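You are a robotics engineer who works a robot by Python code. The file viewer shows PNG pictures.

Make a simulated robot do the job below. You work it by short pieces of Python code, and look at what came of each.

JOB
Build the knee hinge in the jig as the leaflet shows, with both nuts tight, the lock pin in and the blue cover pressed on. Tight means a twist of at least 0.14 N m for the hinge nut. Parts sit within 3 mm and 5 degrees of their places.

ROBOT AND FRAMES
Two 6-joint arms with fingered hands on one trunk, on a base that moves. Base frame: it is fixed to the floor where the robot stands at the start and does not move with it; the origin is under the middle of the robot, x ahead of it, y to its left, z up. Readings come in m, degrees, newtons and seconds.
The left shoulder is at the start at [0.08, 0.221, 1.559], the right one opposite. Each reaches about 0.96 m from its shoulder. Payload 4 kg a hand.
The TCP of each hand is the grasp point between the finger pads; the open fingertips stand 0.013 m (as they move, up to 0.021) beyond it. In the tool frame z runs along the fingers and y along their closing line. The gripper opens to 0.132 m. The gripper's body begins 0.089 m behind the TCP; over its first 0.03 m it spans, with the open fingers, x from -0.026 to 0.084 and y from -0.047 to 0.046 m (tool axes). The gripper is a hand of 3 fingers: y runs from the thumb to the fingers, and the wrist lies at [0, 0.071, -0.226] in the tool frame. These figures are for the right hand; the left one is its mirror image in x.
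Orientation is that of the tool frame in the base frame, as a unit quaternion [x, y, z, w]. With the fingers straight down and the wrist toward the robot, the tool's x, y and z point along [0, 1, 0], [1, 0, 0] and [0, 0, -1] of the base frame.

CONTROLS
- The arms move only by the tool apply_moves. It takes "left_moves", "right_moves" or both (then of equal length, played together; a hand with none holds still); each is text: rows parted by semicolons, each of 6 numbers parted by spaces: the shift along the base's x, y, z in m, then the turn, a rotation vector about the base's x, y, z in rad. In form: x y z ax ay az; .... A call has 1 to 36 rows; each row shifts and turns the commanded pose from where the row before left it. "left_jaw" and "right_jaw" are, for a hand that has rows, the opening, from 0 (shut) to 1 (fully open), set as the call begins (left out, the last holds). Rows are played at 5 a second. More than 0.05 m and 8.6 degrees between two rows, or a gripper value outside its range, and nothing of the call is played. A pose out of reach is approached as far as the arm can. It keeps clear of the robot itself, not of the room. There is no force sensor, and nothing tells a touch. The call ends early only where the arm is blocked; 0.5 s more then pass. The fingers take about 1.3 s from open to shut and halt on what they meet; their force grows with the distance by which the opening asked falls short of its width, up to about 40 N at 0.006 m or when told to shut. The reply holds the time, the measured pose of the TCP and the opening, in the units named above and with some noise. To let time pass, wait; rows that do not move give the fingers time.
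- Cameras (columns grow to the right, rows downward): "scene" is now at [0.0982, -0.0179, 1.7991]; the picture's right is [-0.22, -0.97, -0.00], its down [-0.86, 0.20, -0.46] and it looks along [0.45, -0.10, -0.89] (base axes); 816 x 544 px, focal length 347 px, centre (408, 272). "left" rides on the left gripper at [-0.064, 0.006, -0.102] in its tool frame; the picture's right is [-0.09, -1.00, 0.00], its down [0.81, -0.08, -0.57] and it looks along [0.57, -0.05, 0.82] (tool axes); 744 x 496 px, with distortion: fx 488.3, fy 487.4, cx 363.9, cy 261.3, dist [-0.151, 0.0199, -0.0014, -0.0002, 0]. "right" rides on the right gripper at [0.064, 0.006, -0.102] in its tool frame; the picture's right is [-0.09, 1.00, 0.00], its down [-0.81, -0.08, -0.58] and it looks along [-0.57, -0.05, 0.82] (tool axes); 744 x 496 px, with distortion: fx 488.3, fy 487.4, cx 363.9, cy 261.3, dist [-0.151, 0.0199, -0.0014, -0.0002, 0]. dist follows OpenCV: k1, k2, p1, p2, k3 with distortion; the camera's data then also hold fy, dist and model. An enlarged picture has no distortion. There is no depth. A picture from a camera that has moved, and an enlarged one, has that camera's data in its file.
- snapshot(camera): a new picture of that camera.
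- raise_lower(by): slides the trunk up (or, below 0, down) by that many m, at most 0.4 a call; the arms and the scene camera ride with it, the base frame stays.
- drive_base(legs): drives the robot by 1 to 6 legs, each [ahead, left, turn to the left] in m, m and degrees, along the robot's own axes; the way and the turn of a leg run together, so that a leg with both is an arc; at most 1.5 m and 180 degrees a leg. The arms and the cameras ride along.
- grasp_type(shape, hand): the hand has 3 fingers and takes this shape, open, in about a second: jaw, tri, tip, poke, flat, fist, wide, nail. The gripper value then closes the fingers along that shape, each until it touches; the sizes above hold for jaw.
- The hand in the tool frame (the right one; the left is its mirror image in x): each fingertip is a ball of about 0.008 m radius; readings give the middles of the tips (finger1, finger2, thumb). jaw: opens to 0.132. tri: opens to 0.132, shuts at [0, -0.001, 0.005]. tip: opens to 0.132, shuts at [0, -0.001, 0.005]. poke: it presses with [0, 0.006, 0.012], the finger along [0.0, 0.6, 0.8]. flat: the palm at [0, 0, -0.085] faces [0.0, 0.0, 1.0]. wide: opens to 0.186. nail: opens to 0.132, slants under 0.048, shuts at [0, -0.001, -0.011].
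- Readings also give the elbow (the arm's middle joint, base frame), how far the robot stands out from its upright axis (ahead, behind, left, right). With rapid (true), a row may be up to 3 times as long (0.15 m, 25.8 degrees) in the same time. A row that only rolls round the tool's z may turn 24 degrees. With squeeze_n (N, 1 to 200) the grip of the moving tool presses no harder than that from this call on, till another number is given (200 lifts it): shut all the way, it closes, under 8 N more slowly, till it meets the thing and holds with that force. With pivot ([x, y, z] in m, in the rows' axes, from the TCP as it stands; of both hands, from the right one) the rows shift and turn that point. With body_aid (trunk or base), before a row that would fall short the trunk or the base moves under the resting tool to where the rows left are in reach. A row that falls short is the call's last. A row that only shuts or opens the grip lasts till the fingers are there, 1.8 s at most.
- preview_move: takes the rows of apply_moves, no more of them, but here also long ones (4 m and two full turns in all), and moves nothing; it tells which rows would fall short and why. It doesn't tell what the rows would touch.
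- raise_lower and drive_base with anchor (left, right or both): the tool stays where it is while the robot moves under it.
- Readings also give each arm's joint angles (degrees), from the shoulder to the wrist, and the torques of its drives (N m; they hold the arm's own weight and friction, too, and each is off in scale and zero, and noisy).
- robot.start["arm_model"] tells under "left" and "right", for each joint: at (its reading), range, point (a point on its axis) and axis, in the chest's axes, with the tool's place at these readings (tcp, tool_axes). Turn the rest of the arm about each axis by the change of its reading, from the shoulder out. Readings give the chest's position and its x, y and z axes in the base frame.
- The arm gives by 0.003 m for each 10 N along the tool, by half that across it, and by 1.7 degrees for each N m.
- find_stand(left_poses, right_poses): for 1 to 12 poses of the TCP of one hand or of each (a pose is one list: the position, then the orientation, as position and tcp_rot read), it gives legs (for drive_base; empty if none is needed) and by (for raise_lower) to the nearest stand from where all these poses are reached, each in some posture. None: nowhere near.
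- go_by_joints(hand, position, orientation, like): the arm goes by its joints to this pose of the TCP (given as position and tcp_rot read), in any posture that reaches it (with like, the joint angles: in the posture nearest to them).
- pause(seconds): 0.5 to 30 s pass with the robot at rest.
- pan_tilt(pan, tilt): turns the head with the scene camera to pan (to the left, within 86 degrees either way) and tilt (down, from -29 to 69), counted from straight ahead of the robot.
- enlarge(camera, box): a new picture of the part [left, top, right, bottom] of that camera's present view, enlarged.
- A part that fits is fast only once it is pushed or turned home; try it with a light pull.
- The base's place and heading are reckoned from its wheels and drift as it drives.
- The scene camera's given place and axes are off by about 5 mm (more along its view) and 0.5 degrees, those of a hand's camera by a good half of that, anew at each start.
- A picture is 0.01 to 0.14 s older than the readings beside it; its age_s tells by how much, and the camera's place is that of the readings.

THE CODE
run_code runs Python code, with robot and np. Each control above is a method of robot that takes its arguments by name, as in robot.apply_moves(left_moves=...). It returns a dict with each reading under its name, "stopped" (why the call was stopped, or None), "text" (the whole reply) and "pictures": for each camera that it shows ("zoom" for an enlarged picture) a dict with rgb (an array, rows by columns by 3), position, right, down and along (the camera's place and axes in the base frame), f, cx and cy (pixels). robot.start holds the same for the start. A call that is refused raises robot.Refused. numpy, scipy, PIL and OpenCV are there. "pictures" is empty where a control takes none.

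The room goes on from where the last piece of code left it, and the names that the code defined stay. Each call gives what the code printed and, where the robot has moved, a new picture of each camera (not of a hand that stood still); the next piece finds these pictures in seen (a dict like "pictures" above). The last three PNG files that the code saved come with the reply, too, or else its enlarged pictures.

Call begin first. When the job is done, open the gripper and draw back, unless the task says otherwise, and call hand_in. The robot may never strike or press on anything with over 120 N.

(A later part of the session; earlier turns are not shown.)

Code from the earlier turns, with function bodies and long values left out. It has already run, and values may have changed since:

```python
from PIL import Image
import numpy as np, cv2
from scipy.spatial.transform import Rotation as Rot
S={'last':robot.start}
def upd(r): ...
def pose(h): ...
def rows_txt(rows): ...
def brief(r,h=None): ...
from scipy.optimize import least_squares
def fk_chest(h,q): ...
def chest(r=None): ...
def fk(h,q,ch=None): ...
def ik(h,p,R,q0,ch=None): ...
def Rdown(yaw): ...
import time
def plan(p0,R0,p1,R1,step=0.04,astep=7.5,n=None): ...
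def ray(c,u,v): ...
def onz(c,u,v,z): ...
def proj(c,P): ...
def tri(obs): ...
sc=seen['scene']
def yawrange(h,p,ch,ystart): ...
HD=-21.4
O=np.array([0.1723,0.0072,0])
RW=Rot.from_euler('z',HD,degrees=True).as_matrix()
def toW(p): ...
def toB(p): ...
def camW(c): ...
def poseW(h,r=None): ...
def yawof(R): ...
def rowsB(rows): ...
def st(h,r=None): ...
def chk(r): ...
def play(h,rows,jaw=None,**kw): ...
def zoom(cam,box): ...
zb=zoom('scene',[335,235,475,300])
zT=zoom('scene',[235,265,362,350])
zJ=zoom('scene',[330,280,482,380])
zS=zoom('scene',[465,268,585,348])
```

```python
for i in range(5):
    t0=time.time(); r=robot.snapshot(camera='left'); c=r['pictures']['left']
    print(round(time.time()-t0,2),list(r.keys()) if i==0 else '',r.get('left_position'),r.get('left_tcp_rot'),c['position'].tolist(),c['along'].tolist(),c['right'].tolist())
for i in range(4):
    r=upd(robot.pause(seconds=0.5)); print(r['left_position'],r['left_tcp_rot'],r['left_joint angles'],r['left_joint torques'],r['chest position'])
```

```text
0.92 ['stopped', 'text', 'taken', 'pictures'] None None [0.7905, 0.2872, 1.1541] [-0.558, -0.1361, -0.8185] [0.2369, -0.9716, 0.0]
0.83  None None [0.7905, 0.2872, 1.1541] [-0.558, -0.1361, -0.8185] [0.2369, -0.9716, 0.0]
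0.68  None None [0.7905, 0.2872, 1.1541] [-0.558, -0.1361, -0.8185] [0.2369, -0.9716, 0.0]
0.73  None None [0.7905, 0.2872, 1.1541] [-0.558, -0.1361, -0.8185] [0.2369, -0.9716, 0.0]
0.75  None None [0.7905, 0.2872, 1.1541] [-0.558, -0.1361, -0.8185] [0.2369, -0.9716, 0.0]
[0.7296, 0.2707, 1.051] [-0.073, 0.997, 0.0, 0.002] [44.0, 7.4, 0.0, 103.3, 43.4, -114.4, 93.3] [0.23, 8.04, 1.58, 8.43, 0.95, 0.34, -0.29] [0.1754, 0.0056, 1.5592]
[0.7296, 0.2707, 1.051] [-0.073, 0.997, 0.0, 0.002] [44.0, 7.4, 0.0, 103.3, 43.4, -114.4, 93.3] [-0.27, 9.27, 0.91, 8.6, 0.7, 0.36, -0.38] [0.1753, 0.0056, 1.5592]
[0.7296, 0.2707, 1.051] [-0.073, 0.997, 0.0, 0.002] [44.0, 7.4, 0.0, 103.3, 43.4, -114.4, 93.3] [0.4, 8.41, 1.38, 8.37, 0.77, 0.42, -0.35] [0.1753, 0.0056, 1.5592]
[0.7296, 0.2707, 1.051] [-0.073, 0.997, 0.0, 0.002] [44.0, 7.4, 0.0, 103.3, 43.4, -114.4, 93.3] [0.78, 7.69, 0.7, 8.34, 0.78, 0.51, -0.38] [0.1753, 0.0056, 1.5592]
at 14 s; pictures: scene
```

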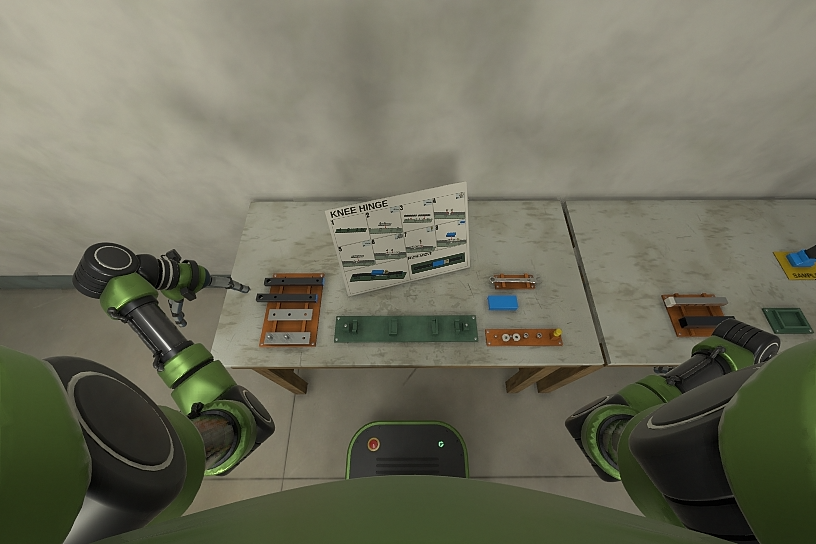

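```python
def chW():
    c,C=chest(); return toW(c),RW.T@C
def path_rows(h,wps,step=0.03,astep=7.0,p0=None,R0=None):
    if p0 is None: p0,R0=poseW(h)
    rows=[]
    for p,R in wps:
        if np.isscalar(R): R=Rdown(R)
        rows+=plan(p0,R0,p,R,step,astep); p0,R0=np.array(p,float),R
    return rows
def prev(h,rows):
    r=robot.preview_move(**{h+'_moves':rowsB(rows[:36])})
    t=r['text'].split('\n')[0]
    return t.startswith('every row'),r['text']
def go(h,*wps,step=0.03,astep=7.0,jaw=None,check=True,**kw):
    rows=path_rows(h,wps,step,astep)
    for i in range(0,len(rows),36):
        if check:
            ok,t=prev(h,rows[i:i+36])
            if not ok: print('NOT MOVED (from row %d):'%i,t); S['ok']=False; return None
        r=play(h,rows[i:i+36],jaw,**kw)
        if not S['ok']: break
    return r
def snap(h):
    return camW(robot.snapshot(camera=h)['pictures'][h])
def save(c,name): Image.fromarray(np.asarray(c['rgb'] if isinstance(c,dict) else c)).save(name)
r=go('left',([0.45,0.37,0.92],150))
st('left')
```

```text
left p [0.4482 0.3693 0.9197] yaw 150.0 z [-0.    -0.003 -1.   ] w 0.1319 q [31.7, -3.6, 0.0, 93.8, 36.4, -72.3, 113.0] t 15.9
at 16 s; pictures: scene, left
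```

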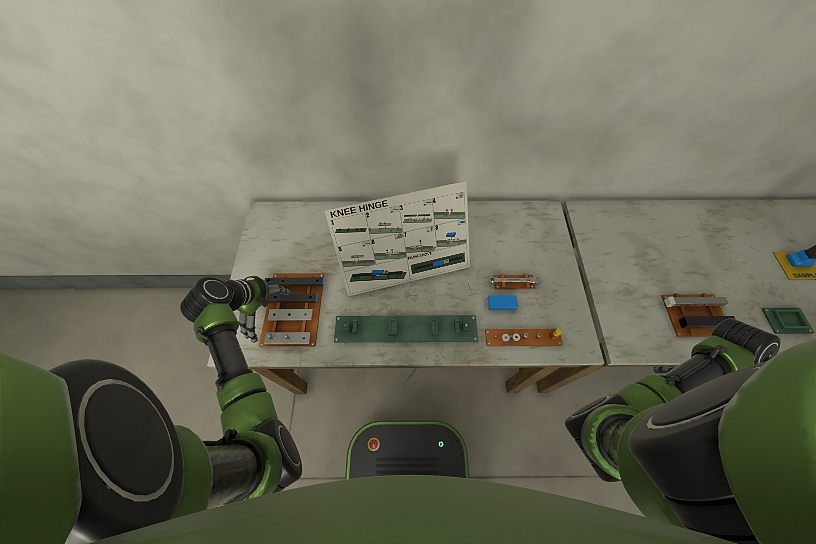

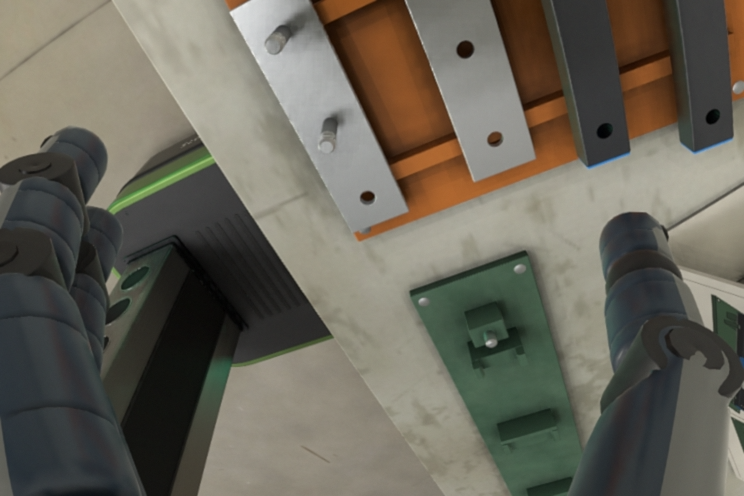

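```python
def nominal(h):
    # camera pose in the tool frame from start data
    c=robot.start['pictures'][h]; Rt=Rdown(0); 
    sg=1 if h=='right' else -1
    pos=np.array([sg*0.064,0.006,-0.102]); al=np.array([-sg*0.572,-0.052,0.819]); 
    return pos,al/np.linalg.norm(al)
def lookpose(h,T,dist,yaw,tx=0,ty=0):
    R=Rdown(yaw)@Rot.from_euler('xy',[tx,ty],degrees=True).as_matrix()
    pos,al=nominal(h)
    return np.array(T)-R@(pos+al*dist),R
VL=[]
def grab(h,lst):
    r=upd(robot.pause(seconds=0.5))
    c=snap(h); c['tcp']=poseW(h,r); c['q']=r[h+'_joint angles']; c['hand']=h; lst.append(c); return c
T=[0.48,0.37,0.77]
for (d,yaw,tx,ty) in [(0.27,180,0,0),(0.25,150,0,0),(0.25,120,0,0),(0.25,90,0,0),(0.26,90,0,20),(0.26,120,15,25),(0.25,150,0,30),(0.27,180,-15,20),(0.33,170,15,5)]:
    p,R=lookpose('left',T,d,yaw,tx,ty); print(p)
    r=go('left',(p,R))
    if S['ok']: grab('left',VL)
def sheet(cs,name,cols=3,sc=0.55):
    ims=[cv2.resize(np.asarray(c['rgb'] if isinstance(c,dict) else c),(int(744*sc),int(496*sc)),interpolation=cv2.INTER_AREA) for c in cs]
    while len(ims)%cols: ims.append(ims[0]*0)
    save(np.vstack([np.hstack(ims[i:i+cols]) for i in range(0,len(ims),cols)]),name)
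sheet(VL,'sheet.png')
```

```text
[0.472  0.4604 0.8891]
[0.5134 0.4419 0.8727]
[0.5449 0.4155 0.8727]
[0.559  0.377  0.8727]
[0.5975 0.3775 0.8452]
NOT MOVED (from row 0): left hand would fall short: row 1, 2, 3 (row 1: the arm is stretched; short by 0.006 m and 3.0 degrees; the last pose is in reach with the trunk moved by -0.2 m; with body_aid the robot looks for a place from which the rows are in reach)
left fingertips at the last pose, as now bent (base frame): [[0.902, 0.206, 0.837], [0.881, 0.215, 0.845], [0.837, 0.072, 0.842]]
[0.567  0.4617 0.8295]
NOT MOVED (from row 0): left hand would fall short: row 2, 3, 4, 5, 6, 7 (row 2: the arm is stretched; short by 0.012 m and 5.0 degrees; the last pose is in reach with the trunk moved by -0.2 m; with body_aid the robot looks for a place from which the rows are in reach)
left fingertips at the last pose, as now bent (base frame): [[0.858, 0.3, 0.803], [0.837, 0.296, 0.813], [0.885, 0.158, 0.844]]
[0.5338 0.4772 0.8194]
NOT MOVED (from row 0): left hand would fall short: row 3, 4, 5, 6, 7, 8, 9, 10 (row 3: the arm is stretched; short by 0.011 m and 6.0 degrees; the last pose is in reach with the trunk moved by -0.25 m; with body_aid the robot looks for a place from which the rows are in reach)
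left fingertips at the last pose, as now bent (base frame): [[0.803, 0.32, 0.809], [0.787, 0.307, 0.821], [0.888, 0.197, 0.816]]
[0.5031 0.495  0.8491]
NOT MOVED (from row 0): left hand would fall short: row 11, 13 (row 11: the arm is stretched; short by 0.006 m and 3.0 degrees; the last pose is in reach with the trunk moved by -0.1 m; with body_aid the robot looks for a place from which the rows are in reach)
left fingertips at the last pose, as now bent (base frame): [[0.759, 0.327, 0.859], [0.751, 0.306, 0.867], [0.884, 0.252, 0.827]]
[0.4505 0.5155 0.9181]
at 28 s; pictures: scene, left, sheet.png
```

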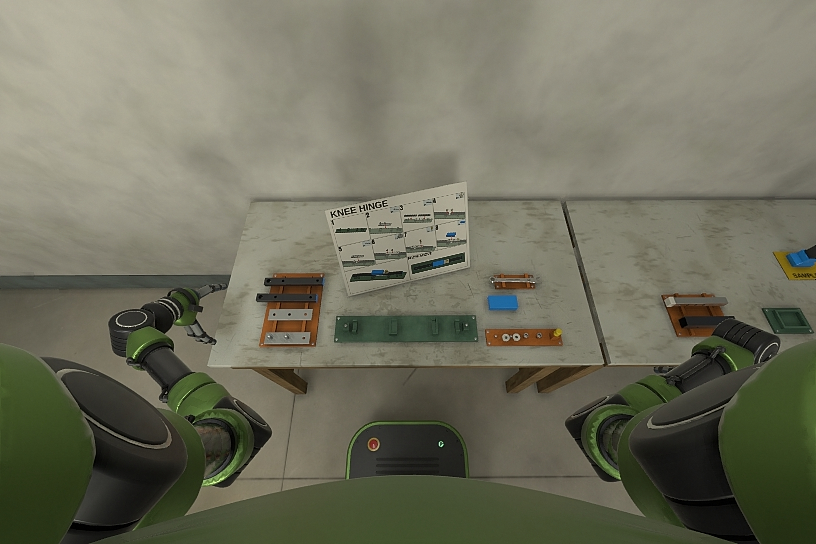

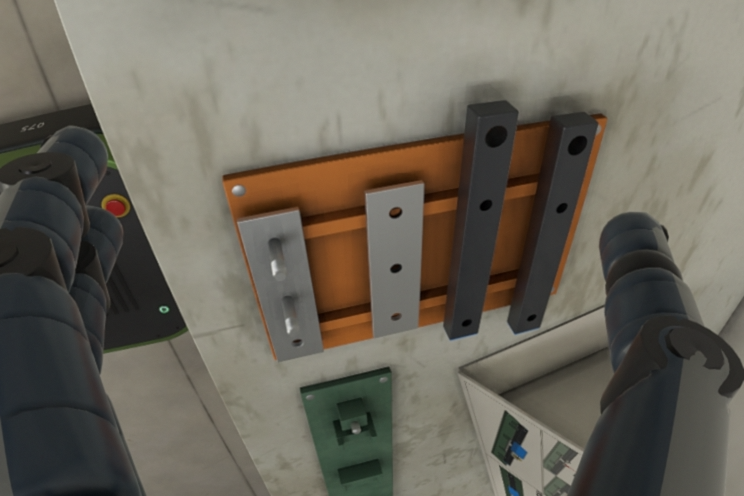

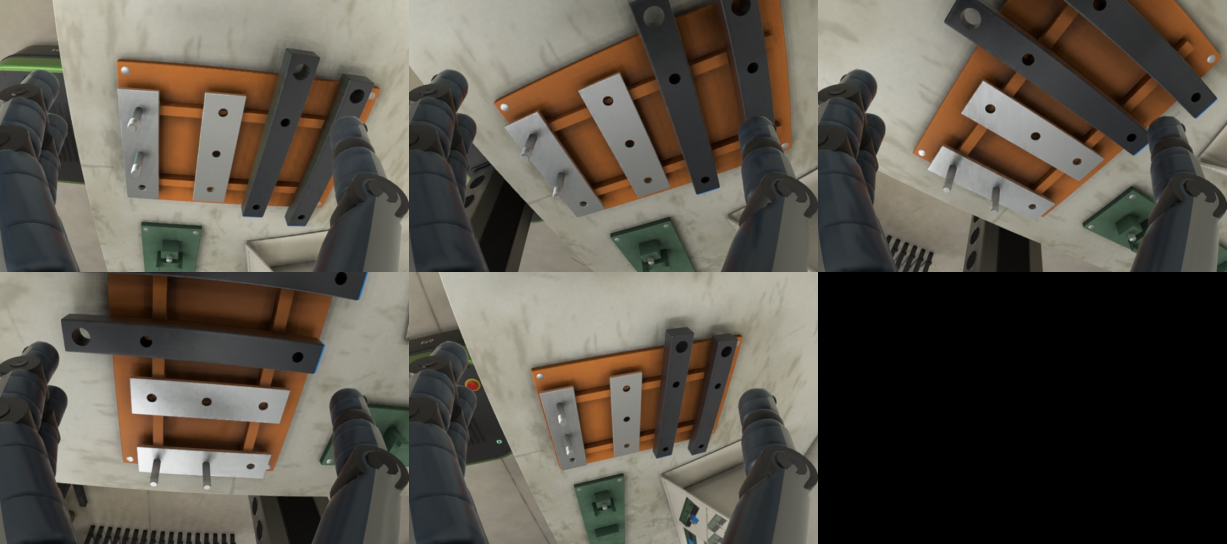

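```python
for (d,yaw,tx,ty) in [(0.26,180,0,-20),(0.26,180,-10,-35),(0.26,140,0,-35),(0.24,100,0,-30),(0.25,100,-20,-15),(0.25,130,20,-15)]:
    p,R=lookpose('left',T,d,yaw,tx,ty); print(p)
    r=go('left',(p,R))
    if S['ok']: grab('left',VL)
sheet(VL[5:],'sheet.png'); print(len(VL))
```

```text
[0.4725 0.4116 0.9031]
[0.4919 0.376  0.9091]
NOT MOVED (from row 0): left hand would fall short: row 2, 3 (row 2: joint 6 at its end (1 is at the shoulder); short by 0.004 m and 1.0 degrees; another posture of the arm reaches the last pose; with body_aid the robot looks for a place from which the rows are in reach)
left fingertips at the last pose, as now bent (base frame): [[0.7, 0.21, 0.922], [0.693, 0.191, 0.909], [0.839, 0.16, 0.896]]
[0.4779 0.3792 0.9094]
[0.4948 0.3792 0.8885]
[0.5349 0.3507 0.8859]
[0.493  0.4353 0.8813]
10
at 39 s; pictures: scene, left, sheet.png
```

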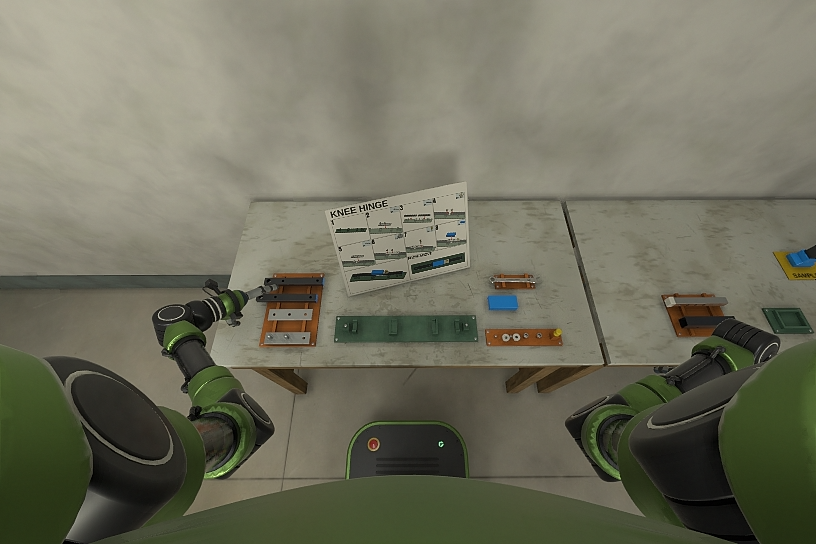

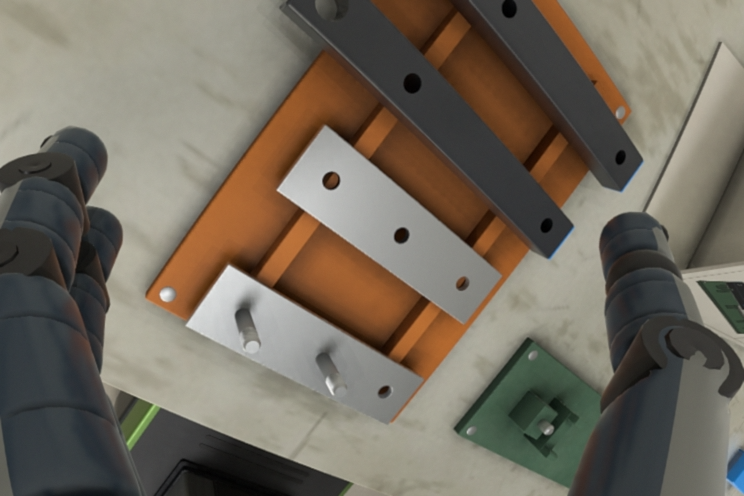

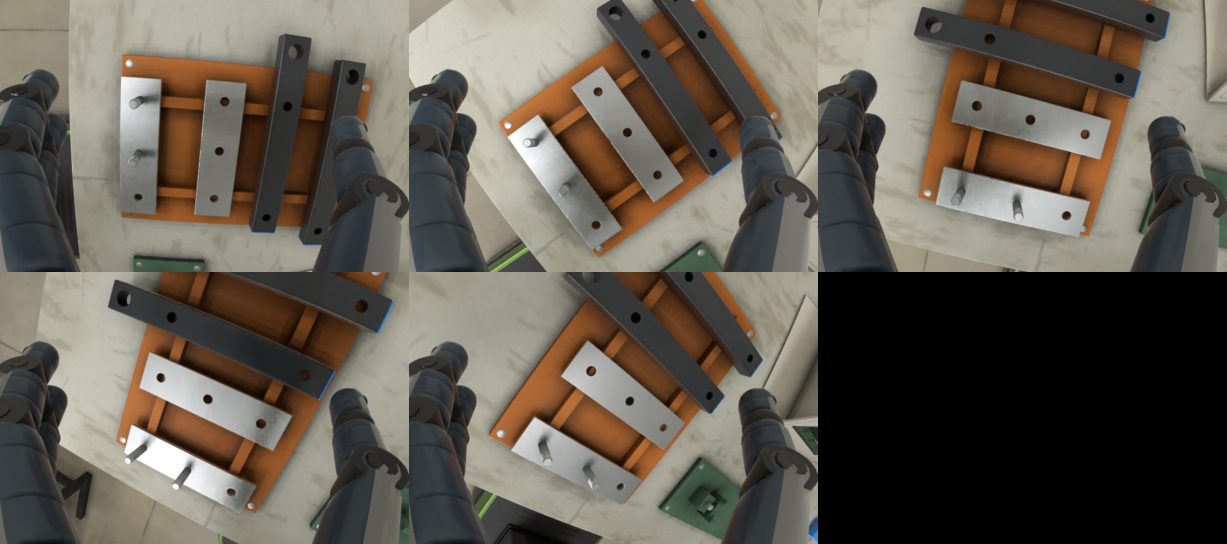

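```python
from scipy import ndimage as ndi
def rect(c,cx,cy,z,hx,hy,res):
    # top view on the plane z: picture up = +X, picture left = +Y
    nx=int(round(2*hx/res)); ny=int(round(2*hy/res))
    X=cx+hx-(np.arange(nx)+0.5)*res; Y=cy+hy-(np.arange(ny)+0.5)*res
    XX,YY=np.meshgrid(X,Y,indexing='ij')
    uv=proj(c,np.c_[XX.ravel(),YY.ravel(),np.full(XX.size,z)])
    return cv2.remap(np.asarray(c['rgb']),(uv[:,0]-PO).reshape(nx,ny).astype(np.float32),(uv[:,1]-PO).reshape(nx,ny).astype(np.float32),cv2.INTER_CUBIC)
PO=0.0
def samp(c,P):
    if 'gray' not in c: c['gray']=np.asarray(c['rgb']).astype(np.float32)
    uv=proj(c,P.reshape(-1,3))
    out=np.stack([ndi.map_coordinates(c['gray'][...,k],[uv[:,1]-PO,uv[:,0]-PO],order=1,mode='nearest') for k in range(3)],-1)
    return out.reshape(P.shape[:-1]+(3,))
def fitcircle(c,P,r,search=0.004,sign=1,w=0.0012,ch=None):
    # sign=+1: brighter outside
    P=np.array(P,float); th=np.linspace(0,2*np.pi,48,endpoint=False); U=np.c_[np.cos(th),np.sin(th),0*th]
    wt=np.array(ch if ch is not None else [0.1,0.4,0.5])
    if search>0:
        g=np.arange(-search,search+1e-9,0.0004); G=np.array([[a,b,0] for a in g for b in g])
        o=samp(c,P+G[:,None,:]+U[None,::2]*(r+0.0009))@wt; i=samp(c,P+G[:,None,:]+U[None,::2]*(r-0.0009))@wt
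        s=sign*(o-i); s=np.sign(s)*np.sqrt(np.abs(s)); P=P+G[np.argmax(s.mean(1))]
    rr=r
    for it in range(3):
        rs=rr+np.linspace(-w,w,49)
        v=samp(c,P+U[:,None,:]*rs[None,:,None])@wt
        dv=sign*ndi.gaussian_filter1d(v,3,axis=1,order=1)
        k=np.argmax(dv[:,2:-2],1)+2; e=rs[k]; m=dv[np.arange(48),k]
        f=lambda x:(e-x[2]-x[0]*U[:,0]-x[1]*U[:,1])*1000*np.clip(m/np.percentile(m,60),0,1)
        s=least_squares(f,[0,0,rr],loss='soft_l1',f_scale=0.1,x_scale=1e-3)
        P=P+[s.x[0],s.x[1],0]; rr=s.x[2]
    return P,rr,float(np.median(np.abs(s.fun)))
F={'t1':([0.4959,0.4199,0.77],.0042),'t2':([0.4963,0.3722,0.77],.0042),'t3':([0.4961,0.3214,0.77],.0042),'sh':([0.42,0.3169,0.77],.0042),
   'b1m':([0.5517,0.4229,0.78],.0042),'b1f':([0.5507,0.3102,0.78],.0042),'b2m':([0.6098,0.408,0.78],.0042),'b2f':([0.61,0.2952,0.78],.0042)}
ims=[rect(c,0.51,0.38,0.77,0.13,0.11,0.0007) for c in VL]
save(np.vstack([np.hstack(ims[:5]),np.hstack(ims[5:])]),'rect.png')
for c in VL:
    print([ (k,np.round(fitcircle(c,F[k][0],F[k][1],0.01)[0][:2]*1000,1).tolist()) for k in ('t1','t2','t3')])
```

```text
[('t1', [487.4, 429.8]), ('t2', [499.2, 359.4]), ('t3', [498.7, 309.6])]
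[('t1', [497.4, 408.4]), ('t2', [497.3, 359.4]), ('t3', [497.5, 308.9])]
[('t1', [495.5, 410.6]), ('t2', [495.6, 361.5]), ('t3', [495.5, 309.3])]
[('t1', [494.6, 413.4]), ('t2', [494.5, 364.2]), ('t3', [494.4, 311.9])]
[('t1', [499.3, 428.7]), ('t2', [487.9, 371.7]), ('t3', [487.1, 321.2])]
[('t1', [499.3, 413.1]), ('t2', [499.1, 364.4]), ('t3', [499.0, 312.7])]
[('t1', [501.8, 416.3]), ('t2', [501.7, 367.3]), ('t3', [501.6, 315.3])]
[('t1', [503.0, 413.1]), ('t2', [503.0, 364.1]), ('t3', [503.0, 311.9])]
[('t1', [496.7, 416.6]), ('t2', [496.7, 367.3]), ('t3', [496.6, 315.2])]
[('t1', [501.4, 408.9]), ('t2', [501.5, 360.0]), ('t3', [501.4, 309.5])]
at 39 s; pictures: rect.png
```

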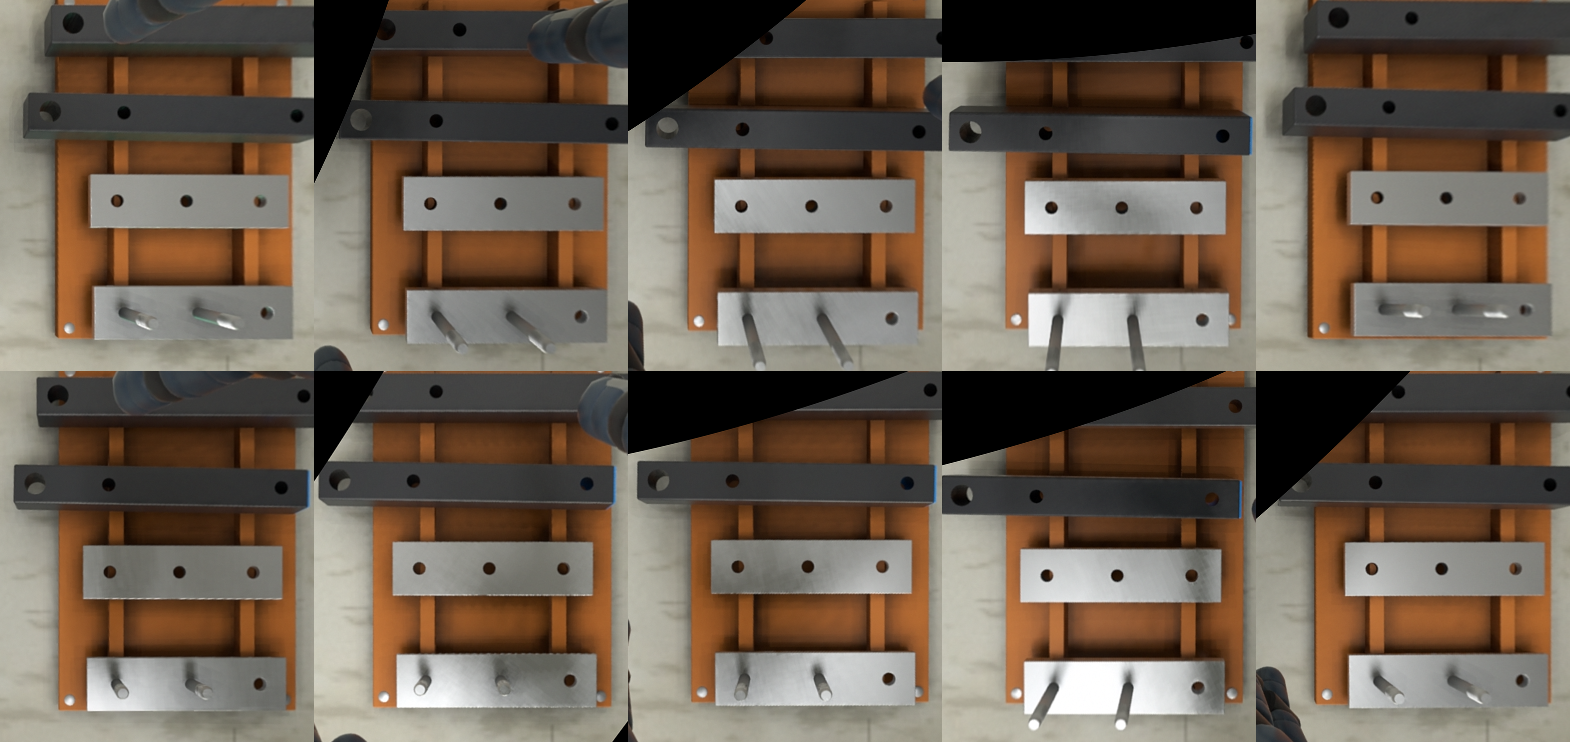

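```python
def corr(c,x):
    d=dict(c); Rc=np.c_[c['right'],c['down'],c['along']]
    U,_,Vt=np.linalg.svd(Rc); Rc=U@Vt
    d['position']=np.array(c['position'])+Rc@x[:3]
    Rn=Rc@Rot.from_rotvec(x[3:6]).as_matrix()
    d['right'],d['down'],d['along']=Rn.T
    return d
F={'t1':([0.4985,0.415,0.778],.0042),'t2':([0.4985,0.367,0.778],.0042),'t3':([0.4985,0.316,0.778],.0042),'sh':([0.422,0.312,0.778],.0042),
   'b1m':([0.554,0.417,0.79],.0042),'b1f':([0.553,0.305,0.79],.0042),'b2m':([0.611,0.403,0.79],.0042),'b2f':([0.611,0.29,0.79],.0042),
   'b1b':([0.555,0.465,0.79],.0063),'b2b':([0.611,0.451,0.79],.0063)}
def detect(V,F,x=np.zeros(6),search=0.006,maxres=0.12):
    obs=[]
    for i,c0 in enumerate(V):
        c=corr(c0,x)
        for k,f in F.items():
            P,r=f[:2]; sg=f[2] if len(f)>2 else 1
            u,v=proj(c,np.array(P))
            if not(20<u<724 and 15<v<480): continue
            Q,rr,res=fitcircle(c,P,r,search,sign=sg)
            if res<maxres and abs(rr-r)<0.0007: obs.append((i,k,proj(c,Q),rr,res))
    return obs
def ba(V,obs,F,x0=np.zeros(6),fix=False):
    keys=[k for k in F if sum(o[1]==k for o in obs)>=3]; obs=[o for o in obs if o[1] in keys]
    def f(z):
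        x=x0 if fix else z[:6]
        cs=[corr(c,x) for c in V]
        r=[proj(cs[i],z[6+3*keys.index(k):9+3*keys.index(k)])-uv for i,k,uv,*_ in obs]
        return np.r_[np.concatenate(r),z[:3]/0.005*0.3,z[3:6]/0.01*0.3]
    z0=np.r_[x0,np.concatenate([F[k][0] for k in keys])]
    s=least_squares(f,z0,loss='cauchy',f_scale=1.0,x_scale=1e-3)
    res=s.fun[:-6].reshape(-1,2)
    return s.x[:6],{k:s.x[6+3*j:9+3*j] for j,k in enumerate(keys)},obs,res
obs=detect(VL,F); xL,P,obs,res=ba(VL,obs,F)
print(xL[:3]*1000,np.degrees(xL[3:]),len(obs),np.median(np.linalg.norm(res,axis=1)))
for k in P: F[k]=(P[k],F[k][1])
obs=detect(VL,F,xL,0.002); xL,P,obs,res=ba(VL,obs,F,xL)
print(xL[:3]*1000,np.degrees(xL[3:]),len(obs),np.median(np.linalg.norm(res,axis=1)))
for k in P: print(k,P[k],np.median([o[3] for o in obs if o[1]==k]).round(5))
for i in range(len(VL)): print(i,[(o[1],np.round(e,1).tolist()) for o,e in zip(obs,res) if o[0]==i])
```

```text
[-1.8613  2.1382  2.0975] [-0.3673  0.5412 -0.8101] 75 0.75937657955211
[-1.9951  2.3896  1.3595] [-0.322   0.5729 -0.847 ] 75 0.73125091523804
t1 [0.4979 0.4108 0.783 ] 0.0041
t2 [0.4986 0.3645 0.7829] 0.00407
t3 [0.4992 0.3152 0.7826] 0.0041
sh [0.4248 0.3097 0.7827] 0.00413
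b1m [0.5514 0.4136 0.7947] 0.00413
b1f [0.5516 0.3041 0.7943] 0.00406
b2m [0.6079 0.4003 0.7953] 0.00407
b2f [0.6104 0.2904 0.794 ] 0.00412
b1b [0.551  0.46   0.7953] 0.00649
b2b [0.6068 0.4465 0.7949] 0.00654
0 [('t1', [-0.0, 0.1]), ('t2', [-0.0, 0.2]), ('t3', [-0.2, 0.2]), ('sh', [-0.3, -0.1]), ('b1m', [0.2, 0.4]), ('b1f', [-0.2, 0.6]), ('b1b', [0.5, 0.1]), ('b2b', [0.7, 0.4])]
1 [('t1', [-0.5, -0.3]), ('t2', [-0.4, -0.4]), ('t3', [-0.5, -0.5]), ('sh', [-0.1, -0.5]), ('b1m', [-0.8, -0.3]), ('b1f', [-0.5, -0.6]), ('b2m', [-0.5, -0.0])]
2 [('t1', [-0.0, 0.4]), ('t2', [-0.3, 0.3]), ('t3', [-0.4, 0.1]), ('sh', [-0.0, 0.2]), ('b1m', [-0.4, 0.6]), ('b1f', [-0.7, 0.1]), ('b2f', [-0.3, -0.2])]
3 [('t1', [0.8, -0.5]), ('t2', [0.8, -0.5]), ('t3', [0.9, -0.6]), ('sh', [0.9, -0.2]), ('b1m', [0.9, -0.9]), ('b1f', [0.9, -1.1]), ('b1b', [0.4, -0.1])]
4 [('t1', [-0.4, -0.3]), ('t2', [-0.4, -0.7]), ('b1m', [-0.5, -0.5]), ('b2m', [-0.0, -0.1]), ('b1b', [-0.6, -0.1]), ('b2b', [-0.6, -0.2])]
5 [('t1', [0.4, 0.0]), ('t2', [0.5, 0.1]), ('t3', [0.1, 0.2]), ('sh', [0.0, 0.3]), ('b1m', [0.5, -0.0]), ('b1f', [0.4, -0.1]), ('b2f', [0.2, -0.1]), ('b1b', [-0.1, 0.0]), ('b2b', [-0.2, -0.1])]
6 [('t1', [0.9, 0.1]), ('t2', [1.0, 0.1]), ('t3', [0.8, 0.1]), ('sh', [0.9, 0.1]), ('b1m', [1.1, 0.2]), ('b1f', [0.4, 0.1]), ('b2m', [0.8, -0.2]), ('b1b', [0.8, 0.1])]
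7 [('t1', [-0.8, 1.2]), ('t2', [-0.5, 1.4]), ('t3', [-0.5, 1.6]), ('sh', [-0.7, 1.6]), ('b1m', [-0.3, 0.6]), ('b1f', [-0.4, 1.6]), ('b2f', [-0.2, 1.7]), ('b1b', [-0.4, 0.6])]
8 [('t1', [-1.1, -2.5]), ('t2', [-1.0, -2.6]), ('t3', [-0.5, -2.4]), ('sh', [-1.0, -1.4]), ('b1m', [-0.9, -3.3]), ('b1f', [-0.4, -3.9]), ('b2f', [0.1, -4.5]), ('b1b', [-1.6, -2.7])]
9 [('t1', [1.2, 0.1]), ('t2', [0.9, 0.3]), ('t3', [0.5, 0.2]), ('sh', [0.3, 0.1]), ('b1m', [1.7, -0.0]), ('b1f', [0.7, 0.3]), ('b2f', [1.0, 0.3])]
at 39 s; pictures: none, as the robot has not moved
```

```python
CAL={'left':xL.copy(),'right':np.zeros(6)}
s0=camW(sc); s1=camW(seen['scene'])
for a,b in [((355,157),(324,209)),((489,147),(467,182)),((366,244),(348,296)),((484,233),(470,267))]:
    print(tri([(s0,*a),(s1,*b)]))
VJ=[]
r=go('left',([0.44,0.3,0.9],120))
for (T,d,yaw,tx,ty) in [([0.455,0.18,0.77],0.2,130,0,-10),([0.455,0.05,0.77],0.22,130,0,-10),([0.455,0.05,0.77],0.22,90,0,-20)]:
    p,R=lookpose('left',T,d,yaw,tx,ty); print(p)
    ok,t=prev('left',path_rows('left',[(p,R)])); print(t)
```

```text
(array([0.7327, 0.2392, 0.998 ]), [1.27, 1.27])
(array([ 0.8035, -0.1737,  1.0301]), [0.92, 0.92])
(array([0.5604, 0.1927, 0.7667]), [0.32, 0.32])
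(array([ 0.6661, -0.2135,  0.768 ]), [0.95, 0.95])
[0.482  0.2084 0.8396]
every row is in reach
left fingertips at the last pose, as now bent (base frame): [[0.686, 0.101, 0.837], [0.664, 0.094, 0.833], [0.722, -0.044, 0.836]]
[0.4877 0.0846 0.8577]
every row is in reach
left fingertips at the last pose, as now bent (base frame): [[0.646, -0.016, 0.855], [0.624, -0.024, 0.851], [0.682, -0.161, 0.855]]
[0.4864 0.0554 0.8645]
every row is in reach
left fingertips at the last pose, as now bent (base frame): [[0.685, -0.053, 0.864], [0.664, -0.045, 0.856], [0.619, -0.188, 0.861]]
at 40 s; pictures: scene, left
```

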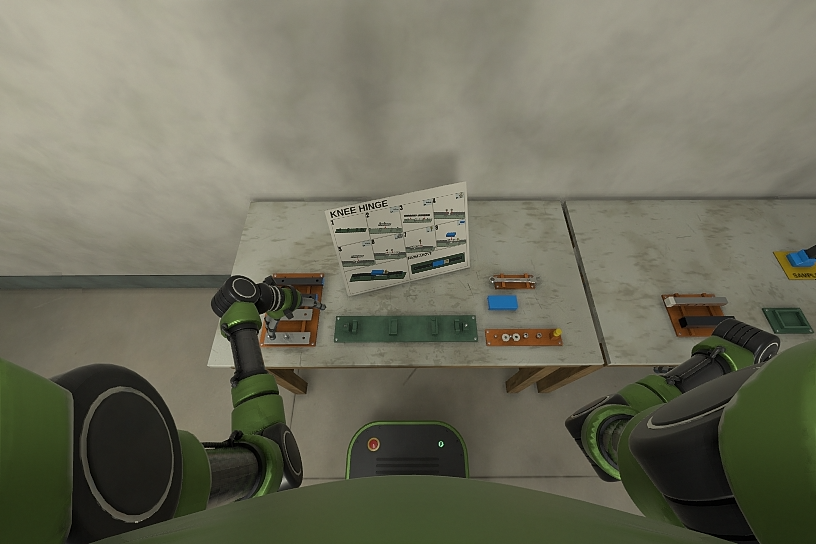

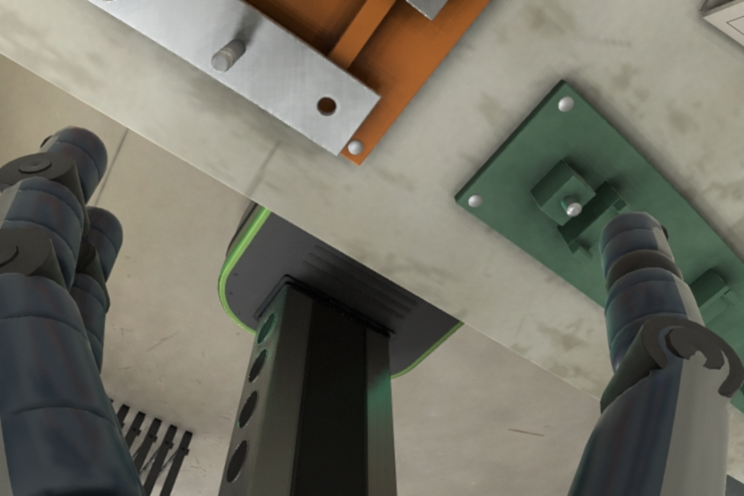

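```python
for (T,d,yaw,tx,ty) in [([0.455,0.18,0.78],0.2,130,0,-10),([0.455,0.18,0.78],0.2,90,0,-30),([0.455,0.05,0.78],0.21,130,0,-10),([0.455,0.0,0.78],0.21,90,0,-25),([0.455,-0.02,0.78],0.21,70,0,-5),([0.455,-0.08,0.78],0.21,110,0,-10)]:
    p,R=lookpose('left',T,d,yaw,tx,ty); print(p)
    r=go('left',(p,R))
    if S['ok']: grab('left',VJ)
sheet(VJ,'sheet.png',2,1.0)
```

```text
[0.482  0.2084 0.8496]
[0.4677 0.1844 0.8587]
[0.4848 0.0815 0.8586]
[0.4763 0.0049 0.8671]
[ 0.5035 -0.0324  0.8546]
[ 0.4938 -0.0606  0.8586]
at 55 s; pictures: scene, left, sheet.png
```

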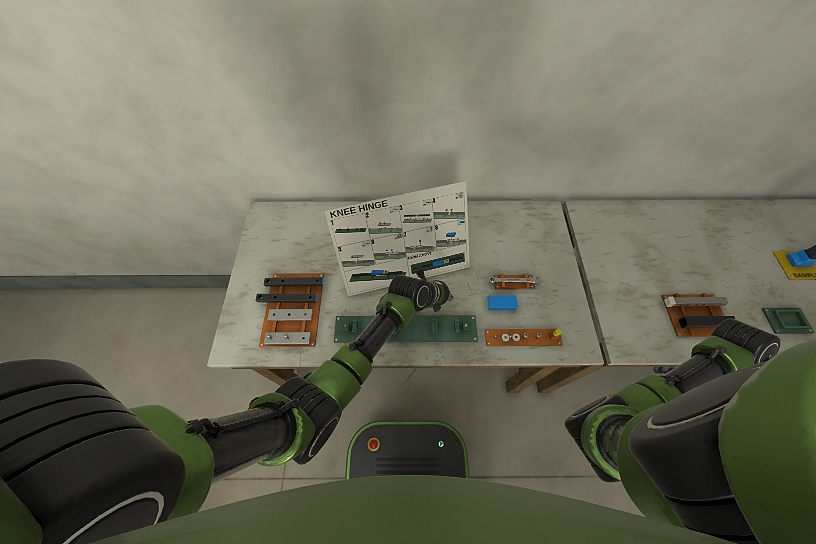

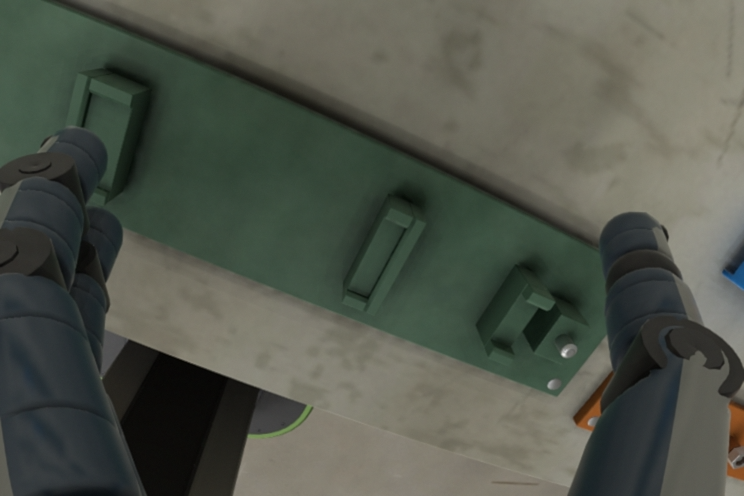

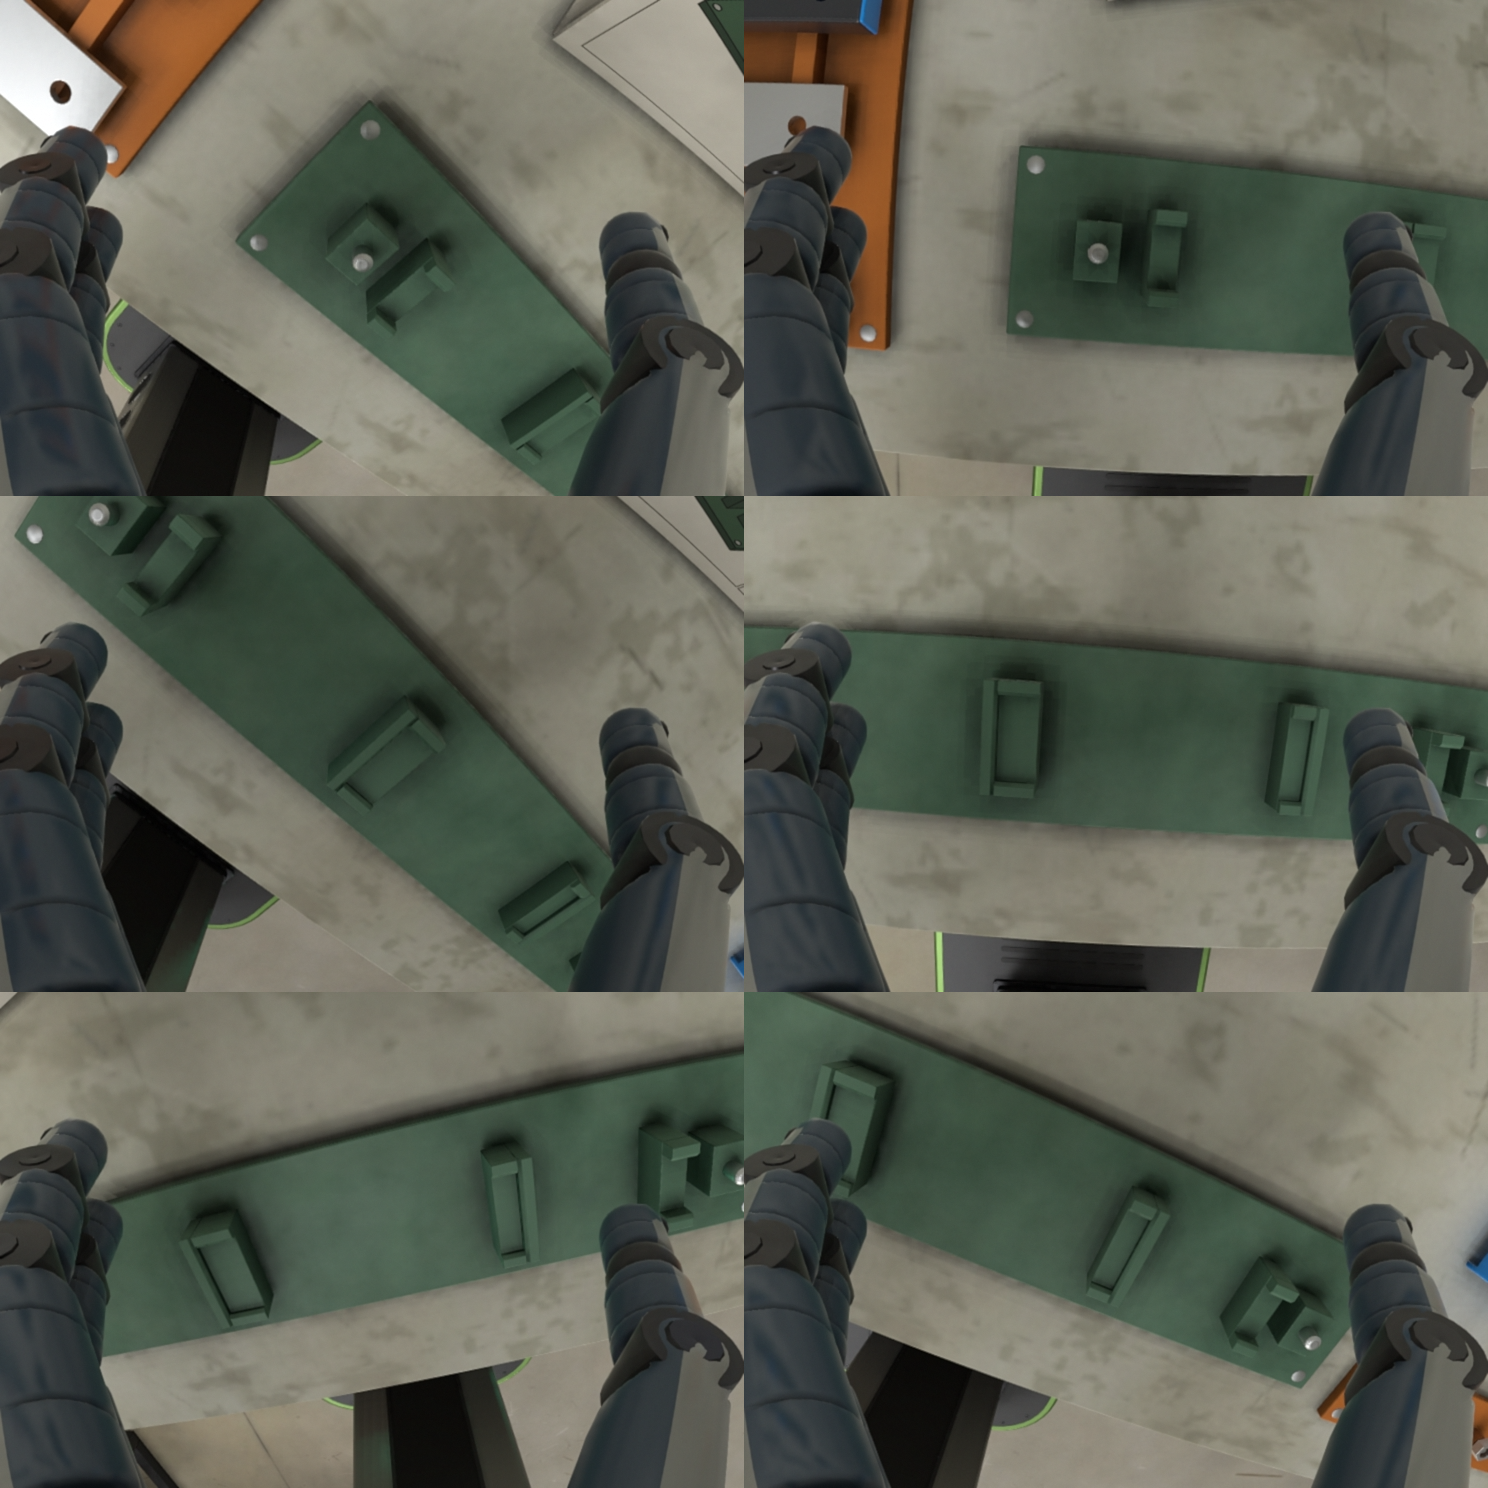

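```python
def csnap(h):
    c=snap(h); S['cam'+h]=c
    return corr(c,CAL[h])
def zoomat(h,P,half=80,c=None):
    c=c or csnap(h); u,v=proj(c,np.array(P,float))
    hv=half*2/3
    u=np.clip(u,half,744-half); v=np.clip(v,hv,496-hv)
    z=zoom(h,[u-half,v-hv,u+half,v+hv]); z['raw']=dict(z)
    return corr(z,CAL[h])
zr1=zoomat('left',[0.455,-0.085,0.78],110)
zp1=zoomat('left',[0.455,-0.17,0.79],110)
p,R=lookpose('left',[0.455,-0.02,0.78],0.2,90,0,-33); go('left',(p,R)); grab('left',VJ)
zr2=zoomat('left',[0.455,-0.085,0.78],110)
zl2=zoomat('left',[0.455,0.05,0.78],110)
save(zr1,'a.png');save(zr2,'b.png');save(zl2,'c.png')
print({a:b for a,b in zr2.items() if a not in('rgb','raw')})
```

```text
{'position': array([ 0.4582, -0.0077,  0.9789]), 'right': array([ 0.0925, -0.9937,  0.0626]), 'down': array([-0.9949, -0.0896,  0.0464]), 'along': array([-0.0405, -0.0666, -0.997 ]), 'f': 1553.4, 'cx': -132.1, 'cy': 242.3, 'age_s': 0.034}
at 57 s; pictures: scene, left, a.png, b.png, c.png
```

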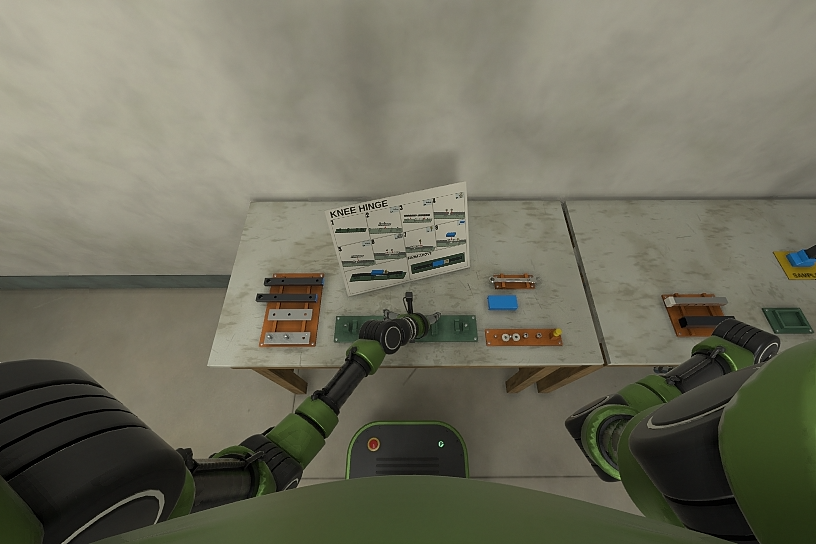

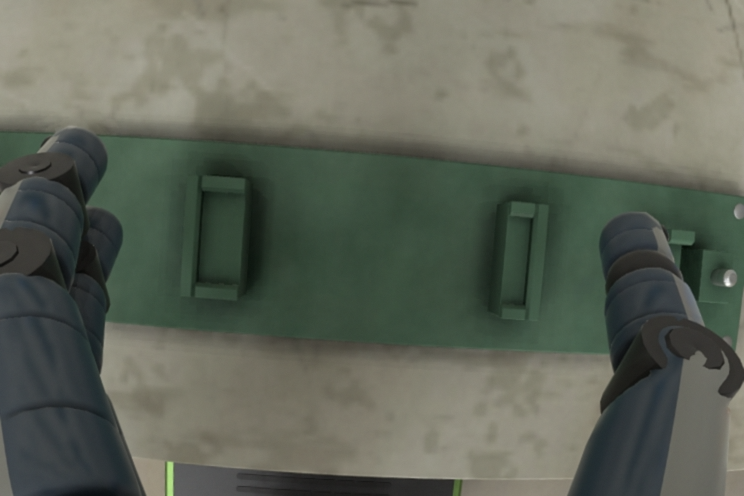

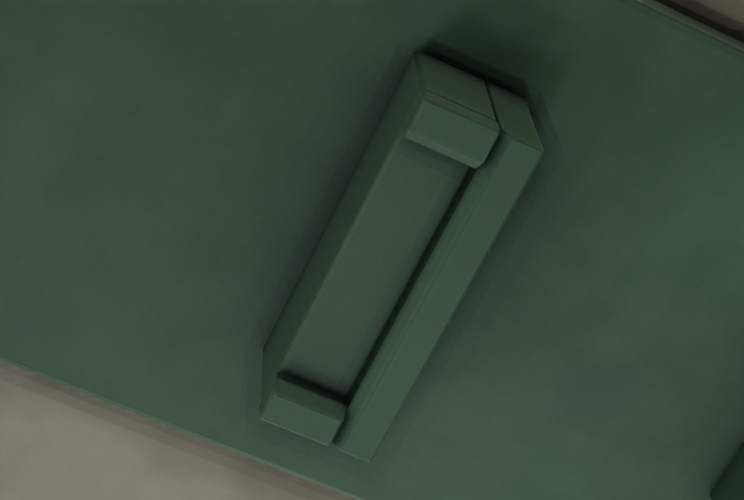

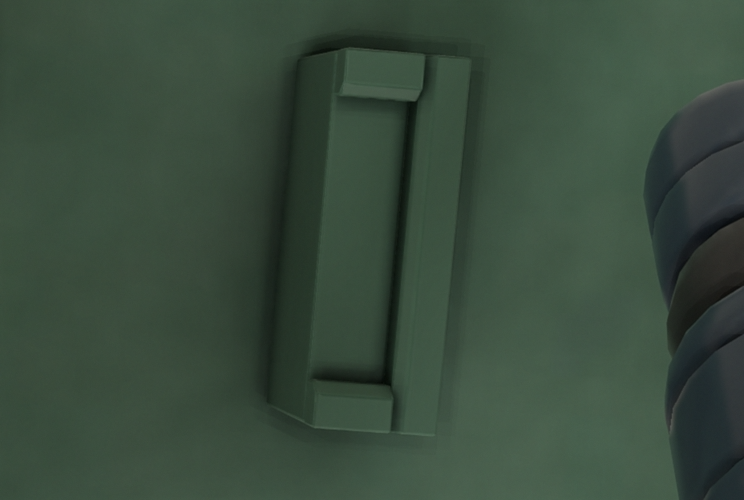

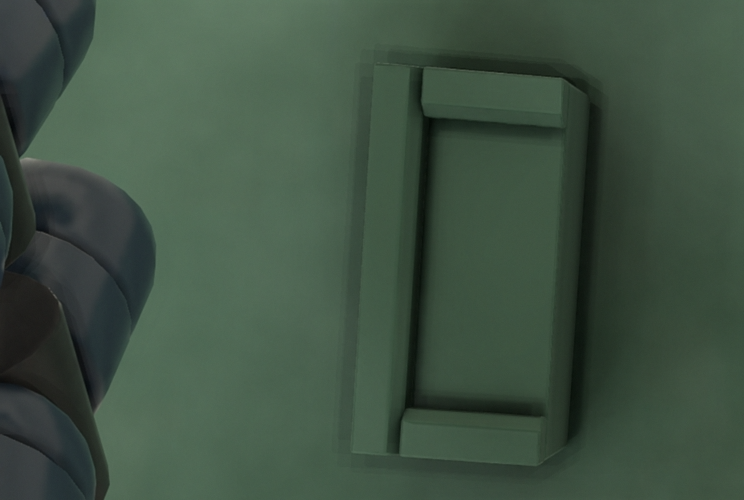

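```python
for a,b in [((543,152),(470,57)),((372,461),(435,435)),((260,418),(313,428)),((416,53),(300,58))]:
    print(tri([(zr1,*a),(zr2,*b)]))
zt=0.781
for n,c,uv in [('R far out',zr2,(470,57)),('R near out',zr2,(435,435)),('L far out',zl2,(374,65)),('L near out',zl2,(352,452)),('L far in top',zl2,(410,68)),('L near in top',zl2,(387,454)),('R far in top',zr2,(438,56)),('R near in top',zr2,(403,433))]:
    print(n,onz(c,*uv,zt))
cs=[corr(c,xL) for c in VJ]
print('pinL',tri([(cs[0],362,262),(cs[1],1097-744,253),(cs[2],98,514-496)]))
print('pinR',tri([(cs[5],569,351),(cs[6],729,278)]))
print('rivet BL',tri([(cs[0],370,129),(cs[1],1036-744,164)]))
print('rivet FL',tri([(cs[0],258,243),(cs[1],1024-744,319),(cs[2],34,534-496)]))
print('corner FL',tri([(cs[0],236,241),(cs[1],1006-744,333),(cs[2],14,540-496)]))
ims=[rect(c,0.455,0.0,0.781,0.05,0.22,0.0003) for c in (cs[1],cs[3],cs[6])]
save(np.vstack(ims),'rect.png')
```

```text
(array([ 0.4798, -0.0939,  0.7905]), [1.23, 1.23])
(array([ 0.4322, -0.0955,  0.7886]), [1.17, 1.17])
(array([ 0.4318, -0.0796,  0.7888]), [1.19, 1.19])
(array([ 0.4795, -0.0785,  0.7726]), [1.18, 1.18])
R far out [ 0.4813 -0.0969  0.781 ]
R near out [ 0.4316 -0.0977  0.781 ]
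L far out [0.4785 0.0534 0.781 ]
L near out [0.4294 0.0525 0.781 ]
L far in top [0.4786 0.049  0.781 ]
L near in top [0.4295 0.0481 0.781 ]
R far in top [ 0.481  -0.0927  0.781 ]
R near in top [ 0.4315 -0.0934  0.781 ]
pinL (array([0.4545, 0.1835, 0.7941]), [0.98, 0.67, 1.38])
pinR (array([ 0.4575, -0.1789,  0.7988]), [0.89, 0.89])
rivet BL (array([0.4888, 0.2128, 0.7639]), [0.32, 0.32])
rivet FL (array([0.4199, 0.2117, 0.7659]), [0.69, 0.69, 1.25])
corner FL (array([0.4118, 0.219 , 0.7637]), [1.48, 1.33, 2.46])
at 57 s; pictures: rect.png
```

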